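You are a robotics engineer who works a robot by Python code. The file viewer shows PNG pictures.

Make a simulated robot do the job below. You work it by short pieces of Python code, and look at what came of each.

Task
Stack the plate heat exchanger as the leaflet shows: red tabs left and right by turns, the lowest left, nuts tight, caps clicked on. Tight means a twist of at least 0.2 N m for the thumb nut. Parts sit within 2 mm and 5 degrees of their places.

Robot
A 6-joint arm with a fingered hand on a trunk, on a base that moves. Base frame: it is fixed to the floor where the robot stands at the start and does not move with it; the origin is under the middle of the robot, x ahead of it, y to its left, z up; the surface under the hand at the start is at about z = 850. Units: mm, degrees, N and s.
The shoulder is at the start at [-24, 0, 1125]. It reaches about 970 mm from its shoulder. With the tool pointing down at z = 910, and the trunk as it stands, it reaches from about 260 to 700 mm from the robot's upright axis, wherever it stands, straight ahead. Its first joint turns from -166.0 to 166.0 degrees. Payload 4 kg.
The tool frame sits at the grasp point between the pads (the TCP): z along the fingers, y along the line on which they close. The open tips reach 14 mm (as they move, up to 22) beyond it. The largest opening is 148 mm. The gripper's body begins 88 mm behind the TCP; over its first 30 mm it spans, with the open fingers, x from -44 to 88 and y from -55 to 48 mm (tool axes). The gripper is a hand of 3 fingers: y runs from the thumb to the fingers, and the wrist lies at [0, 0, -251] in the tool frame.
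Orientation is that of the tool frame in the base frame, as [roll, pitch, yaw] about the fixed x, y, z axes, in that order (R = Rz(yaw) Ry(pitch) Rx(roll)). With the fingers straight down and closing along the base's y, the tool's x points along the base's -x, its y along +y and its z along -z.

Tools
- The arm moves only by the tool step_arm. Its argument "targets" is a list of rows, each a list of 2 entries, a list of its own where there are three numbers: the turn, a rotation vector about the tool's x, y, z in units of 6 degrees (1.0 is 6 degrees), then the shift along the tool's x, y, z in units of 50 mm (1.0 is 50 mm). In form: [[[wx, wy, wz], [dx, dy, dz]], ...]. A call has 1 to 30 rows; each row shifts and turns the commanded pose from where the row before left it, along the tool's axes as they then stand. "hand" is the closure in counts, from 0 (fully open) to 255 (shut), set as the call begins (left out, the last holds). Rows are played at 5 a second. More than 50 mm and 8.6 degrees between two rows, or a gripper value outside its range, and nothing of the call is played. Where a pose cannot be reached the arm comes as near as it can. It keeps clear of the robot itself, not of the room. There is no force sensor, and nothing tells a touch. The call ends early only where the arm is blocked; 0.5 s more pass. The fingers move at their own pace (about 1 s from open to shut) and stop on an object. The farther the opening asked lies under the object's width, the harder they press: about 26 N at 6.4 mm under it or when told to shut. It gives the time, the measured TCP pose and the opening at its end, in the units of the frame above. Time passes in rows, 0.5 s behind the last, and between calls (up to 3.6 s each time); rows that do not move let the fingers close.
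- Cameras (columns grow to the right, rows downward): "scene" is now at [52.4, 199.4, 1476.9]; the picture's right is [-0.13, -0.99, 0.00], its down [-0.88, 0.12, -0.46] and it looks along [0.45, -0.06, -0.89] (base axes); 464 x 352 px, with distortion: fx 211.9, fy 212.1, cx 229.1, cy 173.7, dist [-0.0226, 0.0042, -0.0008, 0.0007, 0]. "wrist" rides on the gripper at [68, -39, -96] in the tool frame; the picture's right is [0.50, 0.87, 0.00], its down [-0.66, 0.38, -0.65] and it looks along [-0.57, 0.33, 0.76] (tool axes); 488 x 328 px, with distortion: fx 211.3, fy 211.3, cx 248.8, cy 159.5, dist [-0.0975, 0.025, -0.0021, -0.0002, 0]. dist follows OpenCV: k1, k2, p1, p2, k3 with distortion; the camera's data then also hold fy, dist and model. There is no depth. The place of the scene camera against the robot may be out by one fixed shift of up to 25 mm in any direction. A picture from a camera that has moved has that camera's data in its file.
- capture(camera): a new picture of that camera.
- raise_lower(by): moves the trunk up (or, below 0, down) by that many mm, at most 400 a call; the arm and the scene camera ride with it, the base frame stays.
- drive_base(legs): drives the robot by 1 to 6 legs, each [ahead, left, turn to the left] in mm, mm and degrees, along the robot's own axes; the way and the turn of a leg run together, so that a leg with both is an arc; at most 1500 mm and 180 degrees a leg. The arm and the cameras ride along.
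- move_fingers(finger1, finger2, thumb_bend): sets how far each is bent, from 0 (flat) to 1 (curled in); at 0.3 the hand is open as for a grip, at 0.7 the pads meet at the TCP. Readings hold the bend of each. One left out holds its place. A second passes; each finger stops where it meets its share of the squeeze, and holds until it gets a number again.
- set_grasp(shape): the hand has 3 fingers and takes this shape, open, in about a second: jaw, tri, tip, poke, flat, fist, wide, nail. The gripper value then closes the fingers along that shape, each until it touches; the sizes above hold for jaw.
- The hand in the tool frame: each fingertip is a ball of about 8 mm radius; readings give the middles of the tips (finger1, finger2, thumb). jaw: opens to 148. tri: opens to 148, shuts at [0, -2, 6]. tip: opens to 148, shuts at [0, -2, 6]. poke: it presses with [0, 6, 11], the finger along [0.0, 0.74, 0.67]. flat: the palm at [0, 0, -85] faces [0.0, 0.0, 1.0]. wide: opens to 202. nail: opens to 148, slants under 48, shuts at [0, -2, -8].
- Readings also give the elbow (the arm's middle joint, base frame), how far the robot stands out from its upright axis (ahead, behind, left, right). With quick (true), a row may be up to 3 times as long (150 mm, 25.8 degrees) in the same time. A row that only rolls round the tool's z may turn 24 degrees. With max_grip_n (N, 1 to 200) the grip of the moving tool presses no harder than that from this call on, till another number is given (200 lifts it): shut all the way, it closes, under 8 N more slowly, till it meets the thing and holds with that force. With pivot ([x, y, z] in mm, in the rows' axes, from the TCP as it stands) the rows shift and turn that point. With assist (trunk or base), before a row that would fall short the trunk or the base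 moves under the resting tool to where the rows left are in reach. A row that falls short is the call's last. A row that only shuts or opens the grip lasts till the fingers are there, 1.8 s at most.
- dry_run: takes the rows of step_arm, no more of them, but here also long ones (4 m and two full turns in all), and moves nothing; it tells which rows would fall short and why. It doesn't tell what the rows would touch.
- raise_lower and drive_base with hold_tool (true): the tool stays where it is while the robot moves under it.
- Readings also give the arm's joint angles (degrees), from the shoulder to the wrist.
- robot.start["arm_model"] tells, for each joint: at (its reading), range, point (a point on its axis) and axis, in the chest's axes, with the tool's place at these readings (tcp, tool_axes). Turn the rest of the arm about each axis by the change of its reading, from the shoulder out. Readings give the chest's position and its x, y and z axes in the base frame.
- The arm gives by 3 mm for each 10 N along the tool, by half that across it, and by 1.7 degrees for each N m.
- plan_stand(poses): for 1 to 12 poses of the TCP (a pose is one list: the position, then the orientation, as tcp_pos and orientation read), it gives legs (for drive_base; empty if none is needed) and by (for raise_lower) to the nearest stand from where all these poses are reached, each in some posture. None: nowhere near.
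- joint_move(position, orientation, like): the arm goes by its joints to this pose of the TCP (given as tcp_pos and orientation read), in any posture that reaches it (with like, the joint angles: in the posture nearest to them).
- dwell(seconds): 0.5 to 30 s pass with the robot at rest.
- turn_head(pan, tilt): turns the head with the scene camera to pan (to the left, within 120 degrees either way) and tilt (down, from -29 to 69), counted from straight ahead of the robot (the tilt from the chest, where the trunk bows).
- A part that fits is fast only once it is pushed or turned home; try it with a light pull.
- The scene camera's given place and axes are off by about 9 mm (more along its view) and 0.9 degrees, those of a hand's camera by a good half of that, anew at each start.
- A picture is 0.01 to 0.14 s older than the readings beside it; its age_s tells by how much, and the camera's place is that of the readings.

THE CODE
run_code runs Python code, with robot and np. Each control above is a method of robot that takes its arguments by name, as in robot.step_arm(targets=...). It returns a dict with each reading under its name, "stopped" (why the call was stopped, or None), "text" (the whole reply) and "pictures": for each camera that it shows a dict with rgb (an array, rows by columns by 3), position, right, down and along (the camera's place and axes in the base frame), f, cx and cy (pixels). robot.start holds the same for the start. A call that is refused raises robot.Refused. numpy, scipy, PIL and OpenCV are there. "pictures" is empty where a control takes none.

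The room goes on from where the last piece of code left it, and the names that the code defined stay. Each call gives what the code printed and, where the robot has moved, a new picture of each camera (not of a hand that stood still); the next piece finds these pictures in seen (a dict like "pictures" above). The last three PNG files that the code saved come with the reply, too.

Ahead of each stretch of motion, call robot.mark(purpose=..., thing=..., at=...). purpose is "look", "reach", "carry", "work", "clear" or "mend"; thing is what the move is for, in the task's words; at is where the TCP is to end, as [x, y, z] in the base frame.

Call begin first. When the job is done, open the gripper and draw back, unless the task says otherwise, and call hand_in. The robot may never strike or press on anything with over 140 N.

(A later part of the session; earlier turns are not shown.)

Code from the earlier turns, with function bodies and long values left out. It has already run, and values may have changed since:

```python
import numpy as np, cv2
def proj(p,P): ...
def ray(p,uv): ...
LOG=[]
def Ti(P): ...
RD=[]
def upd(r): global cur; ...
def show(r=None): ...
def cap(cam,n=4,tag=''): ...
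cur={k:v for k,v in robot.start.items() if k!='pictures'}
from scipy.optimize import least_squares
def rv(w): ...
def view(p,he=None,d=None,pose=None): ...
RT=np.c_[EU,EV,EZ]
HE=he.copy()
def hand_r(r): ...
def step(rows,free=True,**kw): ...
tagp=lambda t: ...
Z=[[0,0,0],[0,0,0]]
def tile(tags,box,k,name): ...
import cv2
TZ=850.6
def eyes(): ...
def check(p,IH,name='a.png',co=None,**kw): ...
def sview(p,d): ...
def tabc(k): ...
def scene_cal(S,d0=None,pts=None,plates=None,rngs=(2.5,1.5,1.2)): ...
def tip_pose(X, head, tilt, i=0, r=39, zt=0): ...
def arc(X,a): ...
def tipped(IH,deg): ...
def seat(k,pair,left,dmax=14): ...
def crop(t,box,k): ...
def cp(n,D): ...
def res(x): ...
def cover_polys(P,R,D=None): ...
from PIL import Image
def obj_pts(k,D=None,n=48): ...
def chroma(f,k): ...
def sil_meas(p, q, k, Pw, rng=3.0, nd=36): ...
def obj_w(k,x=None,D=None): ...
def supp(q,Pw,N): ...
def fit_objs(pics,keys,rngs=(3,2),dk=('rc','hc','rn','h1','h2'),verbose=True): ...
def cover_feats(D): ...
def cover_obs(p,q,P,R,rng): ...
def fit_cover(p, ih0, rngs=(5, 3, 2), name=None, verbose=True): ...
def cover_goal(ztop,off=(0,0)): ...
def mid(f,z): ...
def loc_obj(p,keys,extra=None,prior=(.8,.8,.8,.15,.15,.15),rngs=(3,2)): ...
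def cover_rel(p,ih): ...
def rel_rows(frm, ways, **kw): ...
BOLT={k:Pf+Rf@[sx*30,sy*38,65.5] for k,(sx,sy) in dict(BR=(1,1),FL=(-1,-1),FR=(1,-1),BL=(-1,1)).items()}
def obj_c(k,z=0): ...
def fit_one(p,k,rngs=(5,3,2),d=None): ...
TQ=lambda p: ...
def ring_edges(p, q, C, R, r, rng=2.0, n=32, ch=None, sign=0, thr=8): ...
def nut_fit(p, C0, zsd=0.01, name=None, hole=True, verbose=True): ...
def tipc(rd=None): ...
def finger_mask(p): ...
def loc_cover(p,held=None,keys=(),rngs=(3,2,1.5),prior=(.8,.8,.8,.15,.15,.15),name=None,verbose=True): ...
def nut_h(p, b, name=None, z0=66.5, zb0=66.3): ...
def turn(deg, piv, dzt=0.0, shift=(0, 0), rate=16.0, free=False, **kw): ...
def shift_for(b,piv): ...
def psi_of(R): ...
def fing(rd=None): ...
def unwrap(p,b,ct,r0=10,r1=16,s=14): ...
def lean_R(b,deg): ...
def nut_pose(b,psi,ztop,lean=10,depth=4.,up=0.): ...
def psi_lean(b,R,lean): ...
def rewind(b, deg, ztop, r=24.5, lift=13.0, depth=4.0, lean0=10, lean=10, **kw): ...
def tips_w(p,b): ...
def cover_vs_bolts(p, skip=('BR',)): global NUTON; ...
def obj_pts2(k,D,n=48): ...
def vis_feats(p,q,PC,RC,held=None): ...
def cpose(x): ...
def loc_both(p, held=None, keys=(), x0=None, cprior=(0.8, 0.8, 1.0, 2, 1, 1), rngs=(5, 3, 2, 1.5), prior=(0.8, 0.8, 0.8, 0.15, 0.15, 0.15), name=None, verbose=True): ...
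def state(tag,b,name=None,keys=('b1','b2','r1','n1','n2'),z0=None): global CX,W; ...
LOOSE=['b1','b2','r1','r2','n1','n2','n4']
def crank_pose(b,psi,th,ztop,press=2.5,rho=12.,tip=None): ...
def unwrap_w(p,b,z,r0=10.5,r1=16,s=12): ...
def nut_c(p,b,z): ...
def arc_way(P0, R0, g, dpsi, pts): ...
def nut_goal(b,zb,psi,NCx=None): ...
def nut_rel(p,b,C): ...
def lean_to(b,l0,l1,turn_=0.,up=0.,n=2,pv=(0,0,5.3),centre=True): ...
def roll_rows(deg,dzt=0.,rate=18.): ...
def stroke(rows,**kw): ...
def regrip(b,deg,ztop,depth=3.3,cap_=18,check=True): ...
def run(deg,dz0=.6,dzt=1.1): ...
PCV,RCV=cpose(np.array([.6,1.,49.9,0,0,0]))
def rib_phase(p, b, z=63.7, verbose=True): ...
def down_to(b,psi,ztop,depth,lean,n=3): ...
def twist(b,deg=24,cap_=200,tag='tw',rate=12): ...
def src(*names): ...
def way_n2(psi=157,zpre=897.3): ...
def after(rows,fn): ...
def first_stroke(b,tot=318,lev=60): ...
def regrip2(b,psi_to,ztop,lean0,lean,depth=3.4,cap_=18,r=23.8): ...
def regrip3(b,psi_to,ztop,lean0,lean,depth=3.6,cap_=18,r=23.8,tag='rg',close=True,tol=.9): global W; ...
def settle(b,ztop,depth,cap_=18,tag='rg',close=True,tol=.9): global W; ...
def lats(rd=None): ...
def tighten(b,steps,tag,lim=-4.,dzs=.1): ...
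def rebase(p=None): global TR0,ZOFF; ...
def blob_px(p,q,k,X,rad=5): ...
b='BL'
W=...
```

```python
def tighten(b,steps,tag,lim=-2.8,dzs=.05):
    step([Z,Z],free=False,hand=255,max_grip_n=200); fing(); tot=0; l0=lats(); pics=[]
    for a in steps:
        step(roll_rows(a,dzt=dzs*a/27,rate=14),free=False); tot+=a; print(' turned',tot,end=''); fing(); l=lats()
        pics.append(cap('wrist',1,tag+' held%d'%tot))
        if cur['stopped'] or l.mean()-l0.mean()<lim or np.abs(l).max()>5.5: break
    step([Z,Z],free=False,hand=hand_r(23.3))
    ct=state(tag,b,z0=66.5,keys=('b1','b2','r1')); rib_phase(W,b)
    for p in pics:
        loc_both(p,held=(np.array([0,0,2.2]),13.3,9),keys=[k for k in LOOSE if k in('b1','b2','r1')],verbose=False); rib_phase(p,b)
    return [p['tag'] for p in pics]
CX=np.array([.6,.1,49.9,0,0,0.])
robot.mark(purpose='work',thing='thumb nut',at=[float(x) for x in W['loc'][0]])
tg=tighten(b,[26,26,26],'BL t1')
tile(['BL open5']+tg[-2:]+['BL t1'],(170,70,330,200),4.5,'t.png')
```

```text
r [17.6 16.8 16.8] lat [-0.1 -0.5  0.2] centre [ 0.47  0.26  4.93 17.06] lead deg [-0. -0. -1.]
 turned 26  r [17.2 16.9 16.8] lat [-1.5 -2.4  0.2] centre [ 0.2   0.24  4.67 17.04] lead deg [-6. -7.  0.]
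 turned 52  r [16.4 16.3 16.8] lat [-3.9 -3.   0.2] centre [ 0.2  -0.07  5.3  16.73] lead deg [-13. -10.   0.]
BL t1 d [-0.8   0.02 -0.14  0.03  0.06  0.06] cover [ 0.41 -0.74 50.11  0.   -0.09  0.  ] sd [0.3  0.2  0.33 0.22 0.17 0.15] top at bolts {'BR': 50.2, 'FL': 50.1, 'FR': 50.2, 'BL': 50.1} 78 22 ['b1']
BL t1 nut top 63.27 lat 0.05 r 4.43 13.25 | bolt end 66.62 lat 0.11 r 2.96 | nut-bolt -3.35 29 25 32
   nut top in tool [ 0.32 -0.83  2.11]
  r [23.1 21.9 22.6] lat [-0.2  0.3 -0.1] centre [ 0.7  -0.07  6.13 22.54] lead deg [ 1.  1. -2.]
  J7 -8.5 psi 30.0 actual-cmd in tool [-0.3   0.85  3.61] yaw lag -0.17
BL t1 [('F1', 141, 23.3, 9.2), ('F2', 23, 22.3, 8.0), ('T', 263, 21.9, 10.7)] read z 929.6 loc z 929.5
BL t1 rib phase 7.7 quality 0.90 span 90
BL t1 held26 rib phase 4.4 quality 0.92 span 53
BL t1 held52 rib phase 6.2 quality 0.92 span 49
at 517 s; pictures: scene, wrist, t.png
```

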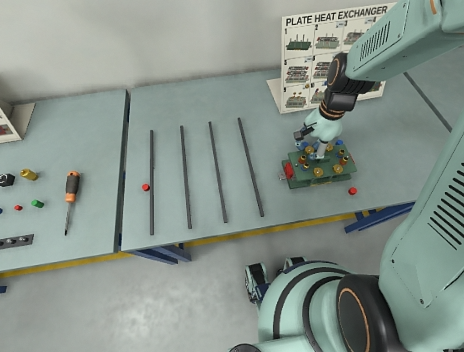

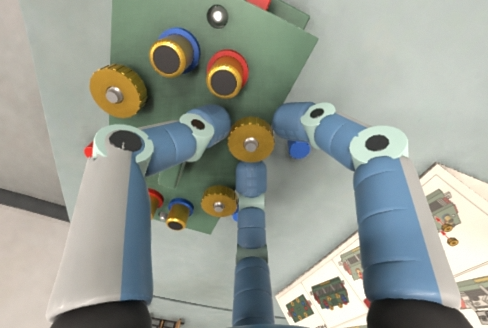

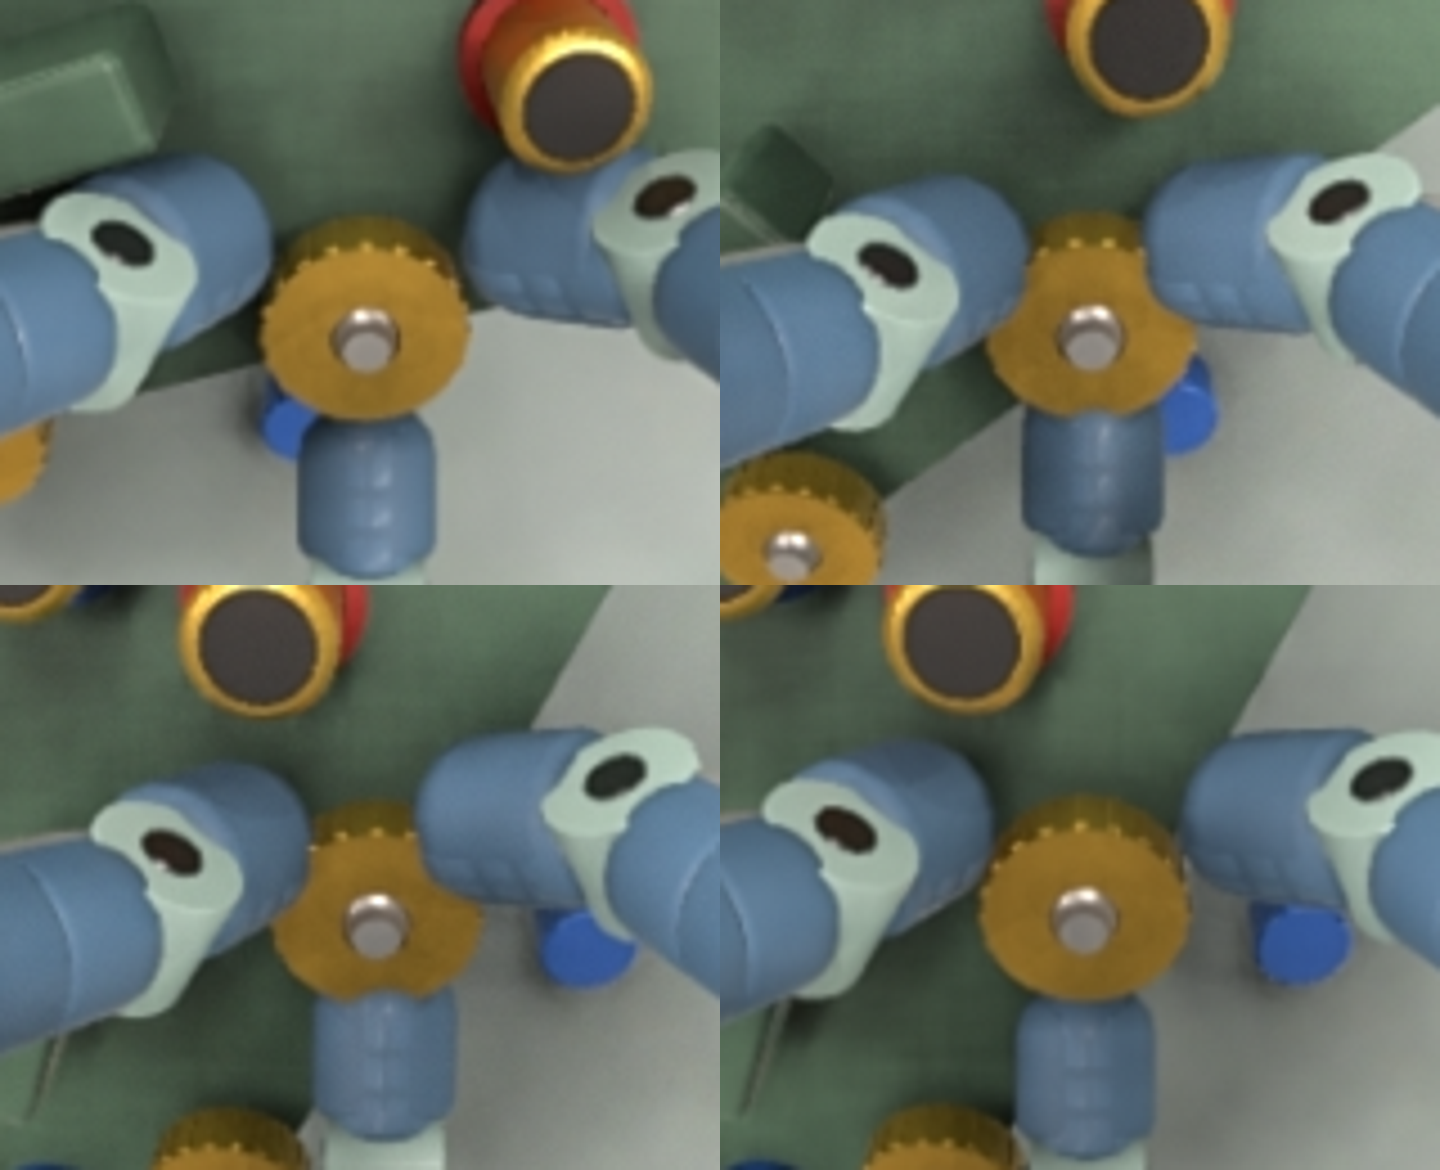

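```python
tg=tighten(b,[13,11,11],'BL t2',lim=-5.2)
tile(tg[-3:]+['BL t2'],(170,70,330,200),4.5,'t.png')
```

```text
r [14.4 13.6 15. ] lat [ 1.8  0.1 -0.3] centre [ 0.65 -0.6   5.53 14.43] lead deg [11. -0. -4.]
 turned 13  r [13.5 13.  14.2] lat [-1.1 -4.6  0.9] centre [-0.25 -0.36  4.77 13.89] lead deg [ -4. -21.   5.]
 turned 24  r [13.3 10.  14.2] lat [-3.  -8.   0.9] centre [ 0.3  -0.68  4.23 13.54] lead deg [-10. -38.   3.]
BL t2 d [ 0.02 -0.24  0.43 -0.03  0.   -0.04] cover [ 0.55 -0.21 49.41  0.12 -0.18  0.07] sd [0.51 0.37 0.49 0.22 0.16 0.16] top at bolts {'BR': 49.6, 'FL': 49.2, 'FR': 49.4, 'BL': 49.4} 100 0 ['b2']
BL t2 nut top 62.71 lat 0.31 r 4.43 13.26 | bolt end 65.90 lat 0.38 r 2.95 | nut-bolt -3.19 28 27 31
   nut top in tool [ 0.4  -0.24  1.9 ]
  r [22.5 23.1 22.9] lat [-0.9 -0.4  0.1] centre [-0.35 -0.07  5.7  22.84] lead deg [-2. -2.  1.]
  J7 15.6 psi 6.0 actual-cmd in tool [-0.26  0.54  4.33] yaw lag 0.00
BL t2 [('F1', 120, 22.4, 8.0), ('F2', 0, 23.4, 7.6), ('T', 239, 22.5, 11.4)] read z 928.0 loc z 928.8
BL t2 rib phase 17.4 quality 0.84 span 90
BL t2 held13 rib phase 2.4 quality 0.89 span 35
BL t2 held24 rib phase 17.1 quality 0.97 span 32
at 521 s; pictures: scene, wrist, t.png
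```

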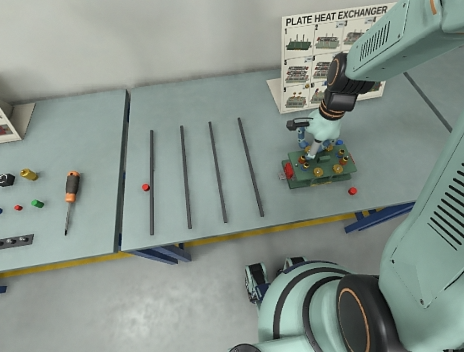

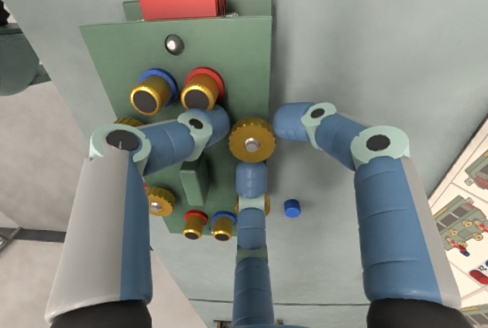

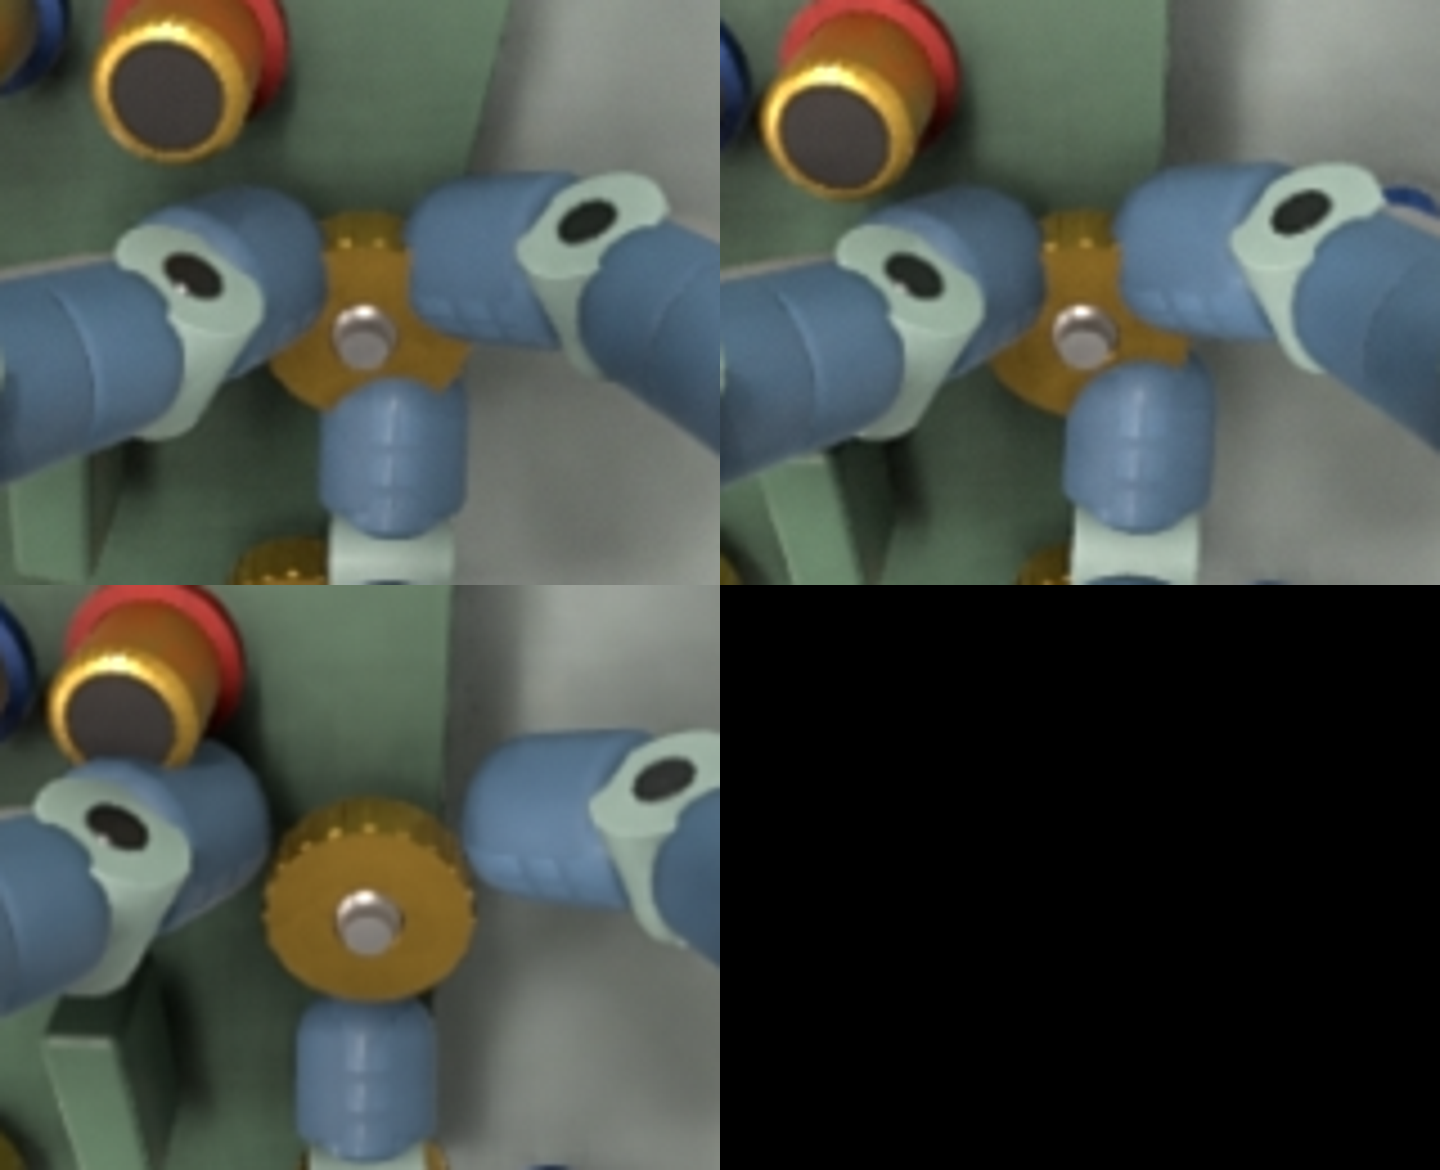

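```python
def spring(pa,pb,verbose=True):
    # pose of the hand in picture pa (held) relative to pb (opened), from tracked background points
    qb=view(pb,HE,pb.get('d3')); ga=cv2.cvtColor(pa['rgb'],cv2.COLOR_RGB2GRAY); gb=cv2.cvtColor(pb['rgb'],cv2.COLOR_RGB2GRAY)
    m=((finger_mask(pa)==0)&(finger_mask(pb)==0)).astype(np.uint8); m=cv2.erode(m,np.ones((13,13))); m[100:185,205:300]=0; m[:5]=0; m[-5:]=0; m[:,:5]=0; m[:,-5:]=0
    pts=cv2.goodFeaturesToTrack(gb,300,.01,5,mask=m,blockSize=5); p2,st,er=cv2.calcOpticalFlowPyrLK(gb,ga,pts,None,winSize=(11,11),maxLevel=1,criteria=(3,50,.001))
    p3,st2,_=cv2.calcOpticalFlowPyrLK(ga,gb,p2,None,winSize=(11,11),maxLevel=1,criteria=(3,50,.001)); ok=(st[:,0]>0)&(np.linalg.norm(p3-pts,axis=2)[:,0]<.15); u0=pts[ok,0]; u1=p2[ok,0]
    d=ray(qb,u0); c=qb['position']; X=[]
    for r_ in d:
        if r_[2]>-.05: X.append(c+r_*1500); continue
        x=c+r_*(PCV[2]+8-c[2])/r_[2]; l=RCV.T@(x-PCV)
        if abs(l[0])<95 and abs(l[1])<52: X.append(x); continue
        x=c+r_*(TZ-c[2])/r_[2]; X.append(x if Ti(x)[1]>-255 else c+r_*min(1500,(0-c[2])/r_[2]))
    X=np.array(X); P,R=pb['loc']
    f=lambda y:((proj(view(pb,HE,pose=(P+R@y[:3],R@rv(y[3:]))),X)-u1)/.15).ravel()
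    s=least_squares(f,np.zeros(6),loss='cauchy'); sd=np.sqrt(np.diag(np.linalg.inv(s.jac.T@s.jac)))
    if verbose: print(pa['tag'],'|',pb['tag'],len(X),'shift',s.x[:3].round(2),'rot',s.x[3:].round(3),'sd',sd[5].round(3),'=> N m %.2f'%(-s.x[5]/1.7),'lats',lats(pa['rd']).round(1),'J7',pa['rd']['joint angles'][6],pb['rd']['joint angles'][6])
    return s.x
for a,c in [('n1 tw1 held','n1 tw1'),('FR t1 held','FR t1'),('FR t2 held','FR t2'),('BL t1 held52','BL t1'),('BL t2 held24','BL t2')]: spring(tagp(a),tagp(c))
```

```text
n1 tw1 held | n1 tw1 74 shift [-0.03 -0.07  0.15] rot [ 0.009  0.141 -0.079] sd 0.009 => N m 0.05 lats [-5.6 -5.4] J7 -126.2 -126.1
FR t1 held | FR t1 61 shift [-0.65  0.61 -0.07] rot [ 0.065  0.273 -0.119] sd 0.016 => N m 0.07 lats [-1.3  0.4] J7 -69.4 -69.3
FR t2 held | FR t2 68 shift [-0.43 -2.52  1.07] rot [-0.169 -0.231 -0.303] sd 0.018 => N m 0.18 lats [-7.7  4.3] J7 -72.6 -72.0
BL t1 held52 | BL t1 93 shift [-0.55 -1.51  0.75] rot [ 0.024 -0.05  -0.239] sd 0.011 => N m 0.14 lats [-3.9 -3. ] J7 -8.7 -8.5
BL t2 held24 | BL t2 65 shift [-0.28  0.73  0.44] rot [0.11  0.236 0.129] sd 0.014 => N m -0.08 lats [-3. -8.] J7 15.6 15.6
at 521 s; pictures: none, as the robot has not moved
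```

```python
for i in list(range(213,233))+[p['i'] for p in LOG if p['tag'].startswith(('FR t','FR rg6','FR open','BL t','BL open'))]:
    p=LOG[i]; rd=p['rd']; t=np.array(rd['fingertips'])
    print(i,p['tag'].ljust(14),'t',rd.get('time_s'),'J',rd['joint angles'],'w',rd['gripper_width'],'r',np.round([t[0]@[.866,.5,0],t[1]@[-.866,.5,0],-t[2,1]],1),'lat',lats(rd).round(1),t[2,0],'z',t[:,2],'age',p.get('age_s'))
print()
for r in RD[-32:]:
    t=np.array(r['fingertips']); print(r.get('time_s'),r['joint angles'][4:],r['tcp_pos'],np.round([t[0]@[.866,.5,0],t[1]@[-.866,.5,0],-t[2,1]],1),lats(r).round(1))
print(cur['text'])
```

```text
213 n1 t1274       t 375.5 J [-38.9, 12.2, 0.0, 135.3, -20.4, 19.1, 167.5] w 21.1 r [14.9 13.1 14.7] lat [-1.6 -1.8] 0.0 z [3.6 4.5 4.4] age 0.096
214 n1 g5          t 380.6 J [-39.1, 12.3, 0.0, 135.2, -21.5, 19.1, -145.2] w 23.4 r [19.2 16.1 18. ] lat [-1.2 -0.2] -0.5 z [4.6 5.7 5. ] age 0.072
215 n1 g5 t45      t 382.0 J [-39.0, 12.3, 0.0, 135.2, -21.8, 19.1, -100.2] w 21.6 r [16.4 14.9 14.9] lat [-4.7 -4.6] 0.8 z [3.5 4.3 4.4] age 0.082
216 n1 g5 t72      t 383.1 J [-39.1, 12.2, 0.0, 135.2, -22.0, 19.0, -73.1] w 19.9 r [ 4.  14.  15.5] lat [15.3 -0.3] 0.2 z [-2.5  5.4  5.2] age 0.093
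217 n1 re6         t 385.0 J [-38.0, 13.7, 0.0, 131.3, -12.9, 25.8, -150.8] w 31.9 r [23.7 24.5 24.7] lat [0.3 0.9] -0.1 z [6.  5.6 6.3] age 0.101
218 n1 g6          t 386.4 J [-38.1, 13.9, 0.0, 131.2, -13.1, 25.7, -150.4] w 20.4 r [18.1 16.6 18.2] lat [ 0.1 -0.6] -0.1 z [6.  6.  4.9] age 0.094
219 n1 g6 t27      t 388.2 J [-38.2, 13.9, 0.0, 131.3, -13.1, 25.8, -123.3] w 19.4 r [15.9 14.9 16. ] lat [ 1.  -2.8] 0.0 z [4.5 4.7 4.8] age 0.085
220 j0             t 388.7 J [-38.2, 13.8, 0.0, 130.9, -13.0, 25.8, -123.2] w 16.2 r [-3.3  4.2 12.7] lat [ 6.9 11.9] 0.4 z [-4.2 -0.8  4.9] age 0.093
221 j1             t 389.2 J [-38.4, 13.4, 0.0, 131.0, -12.9, 25.8, -123.2] w 10.4 r [-3.5 12.2 16.8] lat [3.9 7.4] 0.2 z [-0.8  6.6  6. ] age 0.101
222 j2             t 389.7 J [-38.3, 13.3, 0.0, 131.0, -12.9, 25.7, -123.3] w 8.3 r [-4.7  9.5 11.1] lat [1.8 8.3] -0.6 z [-1.3  4.6  3.7] age 0.075
223 j3             t 390.2 J [-38.3, 13.2, 0.0, 130.9, -13.0, 25.8, -123.2] w 7.5 r [-3.4 10.1 13.2] lat [0.7 9.3] -0.2 z [0.2 6.3 4.6] age 0.082
224 k0             t 391.9 J [-38.5, 11.7, 0.0, 130.7, -12.0, 28.2, -124.1] w 31.4 r [24.5 24.2 24.3] lat [-0.3 -0.5] -0.2 z [6.  5.7 6.3] age 0.101
225 k1             t 391.9 J [-38.5, 11.7, 0.0, 130.7, -12.0, 28.2, -124.1] w 31.4 r [24.5 24.2 24.3] lat [-0.3 -0.5] -0.2 z [6.  5.7 6.3] age 0.101
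226 k2             t 392.4 J [-38.5, 11.7, 0.0, 130.7, -12.0, 28.2, -124.1] w 31.4 r [24.5 24.2 24.3] lat [-0.3 -0.5] -0.2 z [6.  5.7 6.3] age 0.075
227 k3             t 392.4 J [-38.5, 11.7, 0.0, 130.7, -12.0, 28.2, -124.1] w 31.4 r [24.5 24.2 24.3] lat [-0.3 -0.5] -0.2 z [6.  5.7 6.3] age 0.075
228 k4             t 392.9 J [-38.5, 11.7, 0.0, 130.7, -12.0, 28.2, -124.1] w 31.4 r [24.5 24.2 24.3] lat [-0.3 -0.5] -0.2 z [6.  5.7 6.3] age 0.083
229 k5             t 392.9 J [-38.5, 11.7, 0.0, 130.7, -12.0, 28.2, -124.1] w 31.4 r [24.5 24.2 24.3] lat [-0.3 -0.5] -0.2 z [6.  5.7 6.3] age 0.083
230 n1 re7         t 394.6 J [-38.1, 13.7, 0.0, 131.2, -12.5, 25.7, -150.8] w 31.4 r [24.5 24.2 24.3] lat [-0.3 -0.5] -0.2 z [6.  5.7 6.3] age 0.072
231 n1 tw1 held    t 396.5 J [-38.2, 13.9, 0.0, 131.2, -13.2, 25.6, -126.2] w 20.5 r [17.9 15.5 15.1] lat [-5.6 -5.4] 0.3 z [5.2 5.1 5.7] age 0.096
232 n1 tw1         t 397.8 J [-38.2, 13.8, 0.0, 131.2, -13.2, 25.6, -126.1] w 30.8 r [22.5 22.3 21.9] lat [-1.6 -0.4] 0.0 z [6.7 4.9 5. ] age 0.073
247 FR open5       t 443.8 J [-31.8, 10.9, 0.0, 135.7, -17.1, 25.5, -164.1] w 29.8 r [23.6 22.6 23.4] lat [-0.3  0. ] -0.3 z [5.6 6.4 5.4] age 0.087
248 FR t1 held     t 448.7 J [-31.7, 10.9, 0.0, 135.8, -16.9, 25.4, -69.4] w 20.2 r [16.5 18.1 17.7] lat [-1.3  0.4] -0.7 z [5.7 4.9 5.7] age 0.08
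249 FR t1          t 450.6 J [-31.7, 10.9, 0.0, 136.0, -17.0, 25.2, -69.3] w 28.3 r [22.1 22.1 22.2] lat [-0.2 -0.2] 0.0 z [5.4 5.3 7.3] age 0.088
250 FR rg6         t 452.9 J [-31.7, 10.6, 0.0, 135.9, -17.1, 25.8, -164.1] w 28.3 r [22.1 22.1 22.2] lat [-0.2 -0.2] 0.0 z [5.4 5.3 7.3] age 0.094
251 FR t2 held     t 457.9 J [-31.3, 10.9, 0.0, 135.9, -17.1, 25.1, -72.6] w 21.3 r [14.9 15.5 13.1] lat [-7.7  4.3] 0.0 z [4.  4.  4.4] age 0.07
252 FR t2          t 459.1 J [-31.7, 10.9, 0.0, 135.6, -17.1, 25.7, -72.0] w 29.6 r [20.5 20.  19.2] lat [-7.8  4.8] 0.3 z [3.8 4.4 3.1] age 0.081
269 BL open5       t 512.8 J [11.6, 18.6, 0.0, 119.9, 4.3, 37.6, -60.6] w 30.2 r [22.5 22.6 23.5] lat [ 0.1 -0.7] 0.6 z [6.1 6.2 5.9] age 0.091
270 BL t1 held26   t 514.8 J [11.7, 18.8, 0.0, 119.9, 4.6, 37.4, -34.8] w 21.3 r [17.2 16.9 16.8] lat [-1.5 -2.4] 0.2 z [4.1 4.4 5.5] age 0.082
271 BL t1 held52   t 515.7 J [11.7, 18.8, 0.0, 120.0, 4.4, 37.4, -8.7] w 21.1 r [16.4 16.3 16.8] lat [-3.9 -3. ] 0.2 z [5.1 5.3 5.5] age 0.077
272 BL t1          t 517.1 J [11.6, 18.7, 0.0, 119.8, 4.3, 37.5, -8.5] w 29.5 r [23.1 21.9 22.6] lat [-0.2  0.3] -0.1 z [6.1 6.3 6. ] age 0.071
273 BL t2 held13   t 518.9 J [11.7, 18.9, 0.0, 119.7, 4.4, 37.7, 4.6] w 14.9 r [13.5 13.  14.2] lat [-1.1 -4.6] 0.9 z [5.8 3.8 4.7] age 0.096
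274 BL t2 held24   t 519.6 J [11.6, 18.7, 0.0, 119.9, 4.2, 37.3, 15.6] w 14.3 r [13.3 10.  14.2] lat [-3. -8.] 0.9 z [5.3 2.7 4.7] age 0.092
275 BL t2          t 520.9 J [11.6, 18.7, 0.0, 119.9, 4.1, 37.5, 15.6] w 31.3 r [22.5 23.1 22.9] lat [-0.9 -0.4] 0.1 z [6.  6.4 4.7] age 0.086

457.0 [-17.2, 25.6, -92.4] [426.6, -24.9, 930.4] [19.3 14.7 14.9] [-6.8  0.5]
457.9 [-17.1, 25.1, -72.6] [427.7, -28.8, 929.1] [14.9 15.5 13.1] [-7.7  4.3]
459.1 [-17.1, 25.7, -72.0] [423.9, -26.5, 932.1] [20.5 20.  19.2] [-7.8  4.8]
460.5 [-6.3, 37.4, -79.0] [423.9, -28.1, 981.6] [23.2 22.4 21.7] [-0.6  0.1]
463.9 [-6.3, 37.4, -79.1] [228.5, 204.4, 980.9] [23.2 22.4 21.7] [-0.6  0.1]
466.0 [-6.0, 52.9, -50.8] [234.1, 483.0, 897.0] [29.1 27.8 28.4] [-0.4 -0.6]
467.0 [-6.3, 49.1, -50.7] [234.9, 478.1, 867.3] [29.1 27.8 28.4] [-0.4 -0.6]
468.7 [-6.3, 49.1, -50.7] [234.9, 478.0, 867.7] [18.2 16.8 18. ] [ 0.3 -1.3]
472.3 [2.3, 36.1, -171.0] [444.6, 64.2, 950.5] [16.1 16.6 18. ] [-0.3  1. ]
474.0 [3.1, 32.7, -170.3] [446.1, 64.6, 933.9] [12.  12.7 16.3] [ 2.6 -0.5]
475.1 [2.6, 33.3, -169.8] [447.6, 65.9, 935.1] [20.9 21.9 21.6] [ 0.5 -0.4]
476.2 [3.1, 32.6, -170.3] [449.9, 67.2, 932.4] [13.6 14.2 13.7] [ 2.3 -2.1]
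480.9 [5.8, 44.4, 154.7] [450.1, 66.8, 930.8] [12.9 14.1 13.4] [ 4.4 -3.5]
485.2 [5.2, 45.1, -167.0] [450.0, 65.2, 931.6] [23.  24.  22.6] [-0.1  0.1]
485.8 [5.2, 45.2, -166.8] [448.3, 66.2, 934.4] [23.  24.  22.6] [-0.1  0.1]
486.8 [5.5, 44.7, -167.0] [449.0, 66.3, 932.6] [16.5 16.7 15.3] [-0.4 -0.6]
490.8 [5.5, 44.0, 155.0] [448.8, 66.1, 932.2] [14.9 14.9 15.2] [ 0.6 -0.9]
495.1 [5.3, 44.8, -167.2] [449.6, 65.4, 930.7] [20.5 23.2 23.7] [-1.1 -0.1]
496.2 [5.5, 44.4, -167.3] [449.7, 65.4, 930.4] [13.4 15.7 15. ] [ 1.2 -1.8]
500.2 [5.6, 44.1, 154.6] [449.0, 64.9, 929.2] [13.1 12.1 13.1] [ 3.4 -3.8]
504.4 [5.3, 44.8, -168.1] [449.0, 68.4, 932.1] [21.2 22.7 22.2] [-1.   0.5]
505.5 [5.5, 44.5, -168.1] [448.8, 65.3, 930.2] [14.4 14.4 14.2] [ 0.8 -1.1]
509.7 [5.9, 43.8, 157.6] [448.5, 65.1, 929.1] [13.  13.6 14.2] [ 2.7 -3.8]
512.8 [4.3, 37.6, -60.6] [448.0, 65.4, 929.2] [22.5 22.6 23.5] [ 0.1 -0.7]
513.9 [4.3, 37.5, -60.5] [448.7, 66.1, 929.0] [17.6 16.8 16.8] [-0.1 -0.5]
514.8 [4.6, 37.4, -34.8] [449.2, 66.0, 928.4] [17.2 16.9 16.8] [-1.5 -2.4]
515.7 [4.4, 37.4, -8.7] [448.8, 65.2, 928.7] [16.4 16.3 16.8] [-3.9 -3. ]
517.1 [4.3, 37.5, -8.5] [449.2, 66.6, 929.6] [23.1 21.9 22.6] [-0.2  0.3]
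518.2 [4.4, 37.5, -8.6] [449.6, 65.6, 929.2] [14.4 13.6 15. ] [1.8 0.1]
518.9 [4.4, 37.7, 4.6] [449.7, 65.3, 929.2] [13.5 13.  14.2] [-1.1 -4.6]
519.6 [4.2, 37.3, 15.6] [449.4, 66.0, 928.9] [13.3 10.  14.2] [-3. -8.]
520.9 [4.1, 37.5, 15.6] [449.3, 65.6, 928.0] [22.5 23.1 22.9] [-0.9 -0.4]
time_s: 520.9
tcp_pos: [449.3, 65.6, 928.0]
orientation: [-176.5, 0.2, 96.1]
gripper_width: 31.3
shape: jaw
bend: [0.62, 0.62, 0.61]
fingertips: [[19.9, 10.5, 6.0], [-19.8, 11.9, 6.4], [0.1, -22.9, 4.7]]
joint angles: [11.6, 18.7, 0.0, 119.9, 4.1, 37.5, 15.6]
elbow: [256.6, -21.4, 1446.1]
joints allow a turn about the tool's z of: [150.0, -180.0]
trunk travel left (down, up): [-275.0, 42.0]
robot x, y, heading: [100.6, -98.8, 36.7]
stands out: [446.0, 278.0, 342.0, 260.0]
chest position: [56.8, -129.4, 1128.4]
chest axes: [[0.7972, 0.5891, -0.1321], [-0.5943, 0.8042, 0.0002], [0.1063, 0.0784, 0.9912]]
head pan, tilt: [-7.6, 62.7]
at 521 s; pictures: none, as the robot has not moved
```

```python
ZOFF=3.9
regrip3(b,70,63.7,4,0,depth=3.5,tag='BL th0',close=False,tol=.8,r=23.3); LEANA=0
A=cap('wrist',4,'BL thA'); loc_both(A,held=(np.array([0,0,2.2]),13.3,9),keys=['b1','b2']); nut_h(A,b,z0=66.5); rib_phase(A,b); tips_w(A,b); W=A
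print(cur['bend'],cur['joint angles'])
```

```text
rewind 64.0
BL th0 [('F1', 182, 21.9, 10.3), ('F2', 63, 24.2, 9.9), ('T', 305, 22.4, 11.3)] read z 929.5 loc z 930.3
  to go (u,v,z) [-0.49 -0.97 -0.29] cmd z 934.1 J7 -47.3
BL thA d [-0.29 -0.69  0.38  0.02  0.1   0.08] cover [ 0.67 -0.78 49.87 -0.03 -0.14  0.08] sd [0.34 0.16 0.38 0.24 0.16 0.12] top at bolts {'BR': 49.9, 'FL': 49.8, 'FR': 50.0, 'BL': 49.8} 82 16 ['b2']
BL thA nut top 63.52 lat -0.10 r 4.44 13.12 | bolt end 66.58 lat -0.11 r 2.97 | nut-bolt -3.06 27 29 32
   nut top in tool [ 1.02 -0.59  2.5 ]
BL thA rib phase 17.4 quality 0.93 span 90
BL thA [('F1', 182, 21.8, 10.2), ('F2', 63, 24.3, 9.8), ('T', 305, 22.4, 11.2)] read z 929.5 loc z 930.2
[0.62, 0.62, 0.61] [11.2, 16.8, 0.0, 123.0, 3.4, 32.4, -47.3]
at 523 s; pictures: scene, wrist
```

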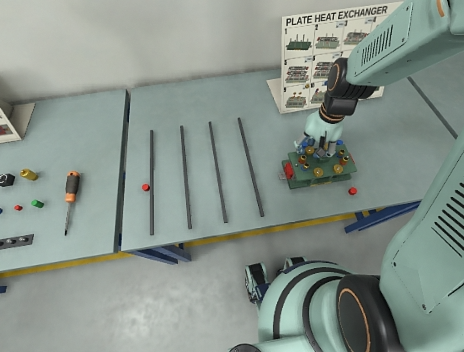

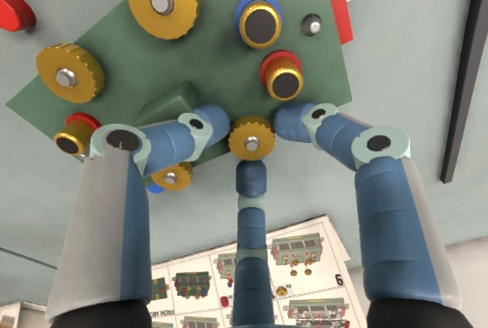

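```python
robot.mark(purpose='work',thing='thumb nut',at=[float(x) for x in np.r_[BOLT[b][:2],929.2]])
step([[[0,0,0],[.8/50,0,1.1/50]]],free=False)
A=cap('wrist',3,'BL thA2'); loc_both(A,held=(np.array([0,0,2.2]),13.3,9),keys=['b1','b2'],verbose=False); nut_h(A,b,z0=66.5); tips_w(A,b)
upd(robot.move_fingers(thumb_bend=.72)); fing(); print(cur['bend'],cur['fingertips'],cur['time_s'])
B1=cap('wrist',1,'BL thB1'); spring(B1,A); print(B1['rd']['time_s'])
Image.fromarray(B1['rgb']).crop((170,70,330,200)).resize((960,780),Image.BICUBIC).save('t.png')
```

```text
BL thA2 nut top 63.45 lat 0.01 r 4.47 13.13 | bolt end 66.54 lat 0.06 r 2.95 | nut-bolt -3.09 28 27 32
   nut top in tool [ 0.05 -0.27  1.84]
BL thA2 [('F1', 184, 22.6, 9.5), ('F2', 64, 23.3, 9.0), ('T', 303, 21.8, 9.3)] read z 929.3 loc z 929.5
  r [22.7 23.1  7.6] lat [ 0.4 -0.4  0.5] centre [-0.2  11.99  5.83 19.6 ] lead deg [-31.  30.   2.]
[0.62, 0.62, 0.69] [[19.4, 11.7, 6.3], [-19.8, 11.9, 6.4], [0.5, -7.6, 4.8]] 525.0
BL thB1 | BL thA2 81 shift [ 2.8  -5.11  1.3 ] rot [0.524 0.278 0.552] sd 0.017 => N m -0.32 lats [ 0.4 -0.4] J7 -47.2 -47.0
525.0
at 525 s; pictures: scene, wrist, t.png
```

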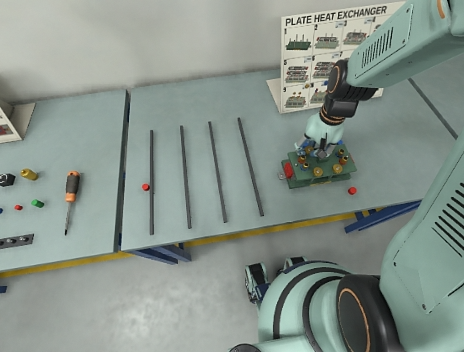

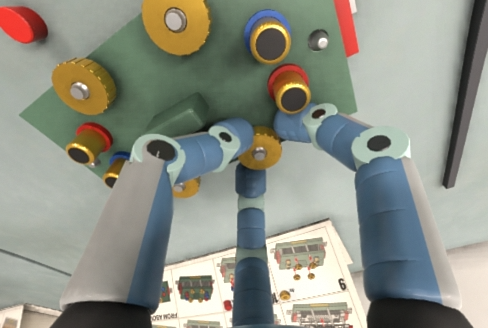

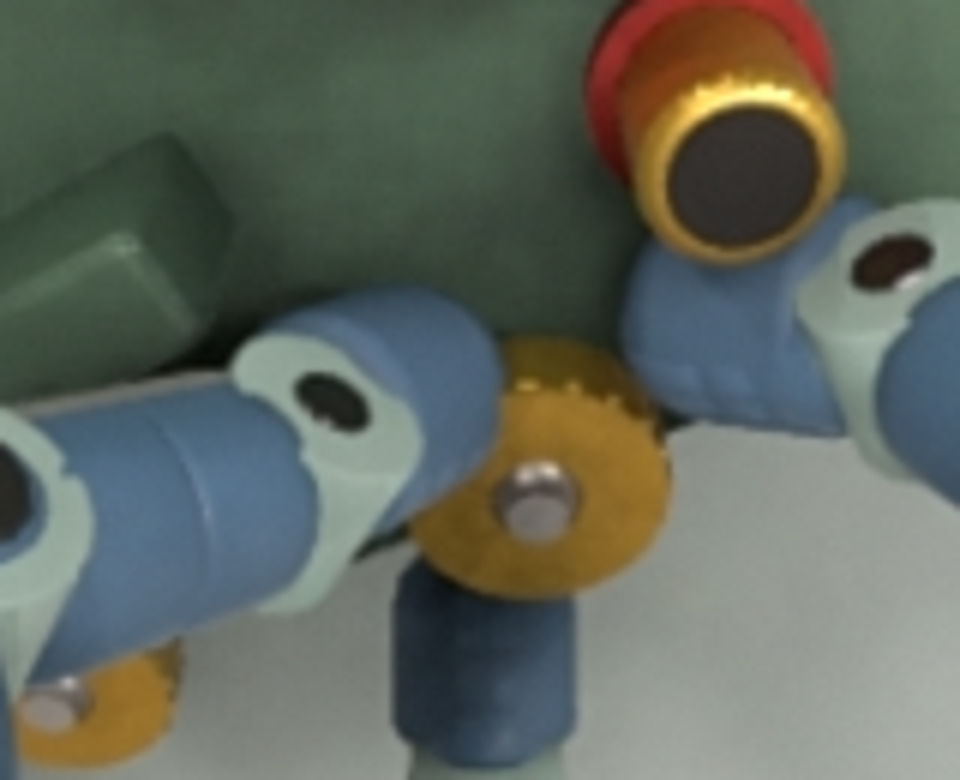

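```python
upd(robot.move_fingers(finger1=.605,finger2=.585)); print(cur['fingertips'])
PS=[(0,cap('wrist',1,'BL th+0'))]
tot=0
for a in (15,15,15,12):
    step(roll_rows(a,rate=15),free=False); tot+=a; PS.append((tot,cap('wrist',1,'BL th+%d'%tot))); print(tot,cur['fingertips'][2],cur['joint angles'],cur['time_s'])
    if cur['stopped'] or cur['fingertips'][2][2]<1.5: break
PS.append((tot,cap('wrist',1,'BL th+%db'%tot)))
step([Z,Z],free=False,hand=hand_r(23.3)); W=cap('wrist',4,'BL th end'); PS.append((tot,W))
Pa,Ra=A['loc']
def thumb_report(PS,Pa,Ra,b):
    for a,p in PS:
        loc_both(p,held=(np.array([0,0,2.2]),16,9),keys=[k for k in LOOSE if k in('b1','b2','r1')],verbose=False,prior=(1.2,1.2,1,.25,.25,.25),cprior=(.3,.3,.3,.3,.3,.2))
        P,R=p['loc']; d=RT.T@(P-Pa); t=P+np.array(p['rd']['fingertips'])@R.T; x=(t-np.r_[BOLT[b][:2],PCV[2]])@RT; th=np.degrees(np.arctan2(x[2,1],x[2,0]))%360
        an=np.degrees(np.arctan2(d[1],d[0]))%360
        print(p['tag'].ljust(10),'t',p['rd']['time_s'],'defl',d.round(2),'|d| %.1f dir %.0f'%(np.hypot(*d[:2]),an),'thumb th %.0f r %.1f h %.1f'%(th,np.hypot(*x[2,:2]),x[2,2]),'angle %.0f'%((an-th+180)%360-180),'F r',np.hypot(x[:2,0],x[:2,1]).round(1),'J7',p['rd']['joint angles'][6],'rib %.1f'%rib_phase(p,b,verbose=False))
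CX=np.array([.6,-.6,49.9,0,0,0.])
thumb_report([(0,A),(0,B1)]+PS,Pa,Ra,b)
tile([p['tag'] for a,p in PS[:6]],(170,70,330,200),3.5,'t.png')
```

```text
[[22.6, 12.8, 6.0], [-25.9, 14.1, 6.0], [-0.4, -8.1, 5.0]]
15 [-0.2, -6.7, 3.9] [11.1, 16.8, 0.0, 123.8, 2.9, 32.1, -31.6] 527.2
30 [0.3, -6.3, 6.7] [11.1, 16.7, 0.0, 123.9, 3.1, 32.1, -17.1] 528.0
45 [-0.1, -5.9, 4.2] [11.1, 16.7, 0.0, 124.0, 2.7, 32.0, -1.8] 528.7
57 [0.2, -10.0, 4.9] [11.1, 16.9, 0.0, 123.6, 2.9, 32.3, 9.9] 529.4
BL thA2    t 523.7 defl [0.04 0.02 0.04] |d| 0.0 dir 23 thumb th 303 r 21.8 h 9.3 angle 80 F r [22.6 23.3] J7 -47.0 rib 16.9
BL thB1    t 525.0 defl [ 1.94 -6.58 -0.84] |d| 6.9 dir 286 thumb th 293 r 14.1 h 9.7 angle -6 F r [22.  18.7] J7 -47.2 rib 14.3
BL th+0    t 526.4 defl [ 1.43 -6.18 -0.86] |d| 6.3 dir 283 thumb th 296 r 13.9 h 9.5 angle -13 F r [25.7 25.2] J7 -47.2 rib 13.1
BL th+15   t 527.2 defl [ 0.49 -7.32 -1.01] |d| 7.3 dir 274 thumb th 281 r 13.6 h 10.5 angle -7 F r [25.1 25.2] J7 -31.6 rib 0.0
BL th+30   t 528.0 defl [ 0.15 -6.68 -0.62] |d| 6.7 dir 271 thumb th 270 r 12.7 h 8.1 angle 1 F r [24.9 26.9] J7 -17.1 rib 13.6
BL th+45   t 528.7 defl [ 0.7  -7.87 -1.02] |d| 7.9 dir 275 thumb th 268 r 13.4 h 10.2 angle 7 F r [21.8 27. ] J7 -1.8 rib 10.7
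BL th+57   t 529.4 defl [ 1.14 -5.24 -1.31] |d| 5.4 dir 282 thumb th 257 r 14.4 h 9.2 angle 25 F r [23.2 31.3] J7 9.9 rib 1.6
BL th+57b  t 529.4 defl [ 1.11 -5.32 -1.27] |d| 5.4 dir 282 thumb th 257 r 14.5 h 9.3 angle 25 F r [23.2 31.2] J7 9.9 rib 1.5
BL th end  t 530.3 defl [-0.   -0.22 -1.23] |d| 0.2 dir 270 thumb th 245 r 22.3 h 9.8 angle 25 F r [18.4 18.3] J7 10.0 rib 10.8
at 530 s; pictures: scene, wrist, t.png
```

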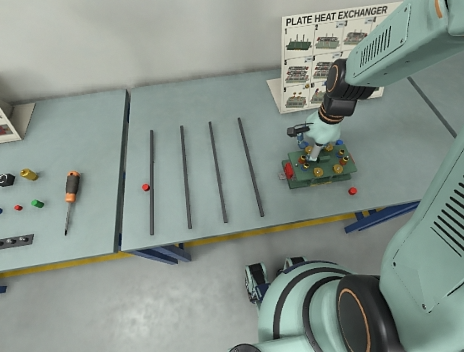

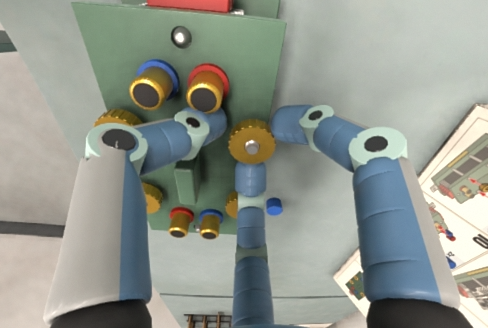

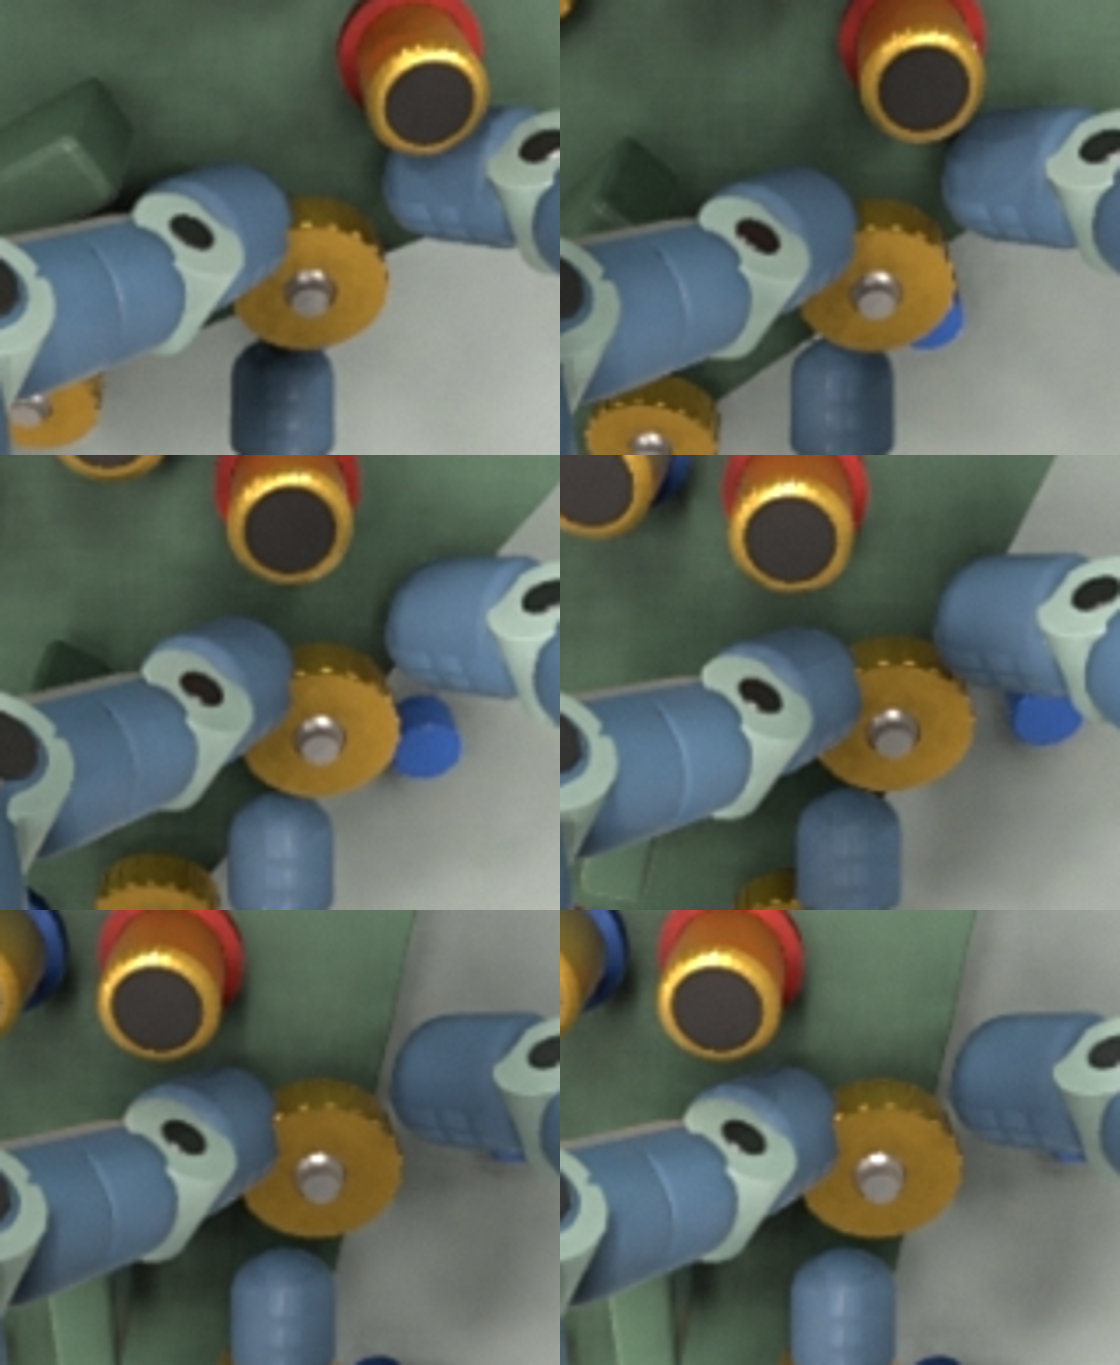

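```python
W=cap('wrist',4,'BL after th'); upd(W['rd']); show(); fing()
loc_both(W,held=(np.array([0,0,2.2]),13.3,9),keys=['b1','b2'],name='o.png'); nut_h(W,b,z0=66.5); rib_phase(W,b); tips_w(W,b)
for t in ('BL t2','BL th end'): nut_h(tagp(t),b,z0=66.5)
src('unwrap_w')
for a,p in PS: rib_phase(p,b)
```

```text
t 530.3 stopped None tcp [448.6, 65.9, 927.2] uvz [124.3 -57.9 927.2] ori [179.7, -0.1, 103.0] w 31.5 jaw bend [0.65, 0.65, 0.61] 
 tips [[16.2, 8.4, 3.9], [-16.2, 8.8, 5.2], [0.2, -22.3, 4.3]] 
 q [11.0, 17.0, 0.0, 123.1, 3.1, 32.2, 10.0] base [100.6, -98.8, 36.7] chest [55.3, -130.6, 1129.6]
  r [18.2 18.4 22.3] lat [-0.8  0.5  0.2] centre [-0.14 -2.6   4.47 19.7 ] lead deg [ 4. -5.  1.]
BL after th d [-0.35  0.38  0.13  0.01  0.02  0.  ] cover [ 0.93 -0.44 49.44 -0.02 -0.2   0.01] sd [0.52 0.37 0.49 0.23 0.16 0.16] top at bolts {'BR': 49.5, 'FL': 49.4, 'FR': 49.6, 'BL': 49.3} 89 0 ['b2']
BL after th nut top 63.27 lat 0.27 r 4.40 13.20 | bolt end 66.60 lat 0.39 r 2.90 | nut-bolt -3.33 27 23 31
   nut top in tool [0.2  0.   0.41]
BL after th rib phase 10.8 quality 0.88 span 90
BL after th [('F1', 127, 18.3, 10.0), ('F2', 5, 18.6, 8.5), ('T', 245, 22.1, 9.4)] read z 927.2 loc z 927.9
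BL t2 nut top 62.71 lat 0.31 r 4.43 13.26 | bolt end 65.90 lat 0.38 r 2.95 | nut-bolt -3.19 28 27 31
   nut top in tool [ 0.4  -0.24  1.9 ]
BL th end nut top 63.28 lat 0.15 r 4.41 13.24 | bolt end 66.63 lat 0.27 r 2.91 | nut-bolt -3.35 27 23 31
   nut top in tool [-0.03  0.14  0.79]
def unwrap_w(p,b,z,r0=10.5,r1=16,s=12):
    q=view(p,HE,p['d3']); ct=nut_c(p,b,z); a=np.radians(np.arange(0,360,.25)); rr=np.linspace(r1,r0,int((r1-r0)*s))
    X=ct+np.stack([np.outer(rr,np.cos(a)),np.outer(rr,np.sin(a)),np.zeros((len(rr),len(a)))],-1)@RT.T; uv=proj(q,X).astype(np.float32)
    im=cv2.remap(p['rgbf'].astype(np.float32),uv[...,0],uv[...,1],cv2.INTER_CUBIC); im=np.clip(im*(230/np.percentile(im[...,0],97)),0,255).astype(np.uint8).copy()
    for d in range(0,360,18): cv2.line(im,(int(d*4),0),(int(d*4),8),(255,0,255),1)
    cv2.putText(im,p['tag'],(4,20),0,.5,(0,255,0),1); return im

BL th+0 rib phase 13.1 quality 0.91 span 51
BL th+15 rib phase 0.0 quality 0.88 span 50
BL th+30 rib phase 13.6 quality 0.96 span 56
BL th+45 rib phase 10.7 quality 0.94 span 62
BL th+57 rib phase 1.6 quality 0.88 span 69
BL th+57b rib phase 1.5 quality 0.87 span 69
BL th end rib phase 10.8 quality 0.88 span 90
at 530 s; pictures: o.png
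```

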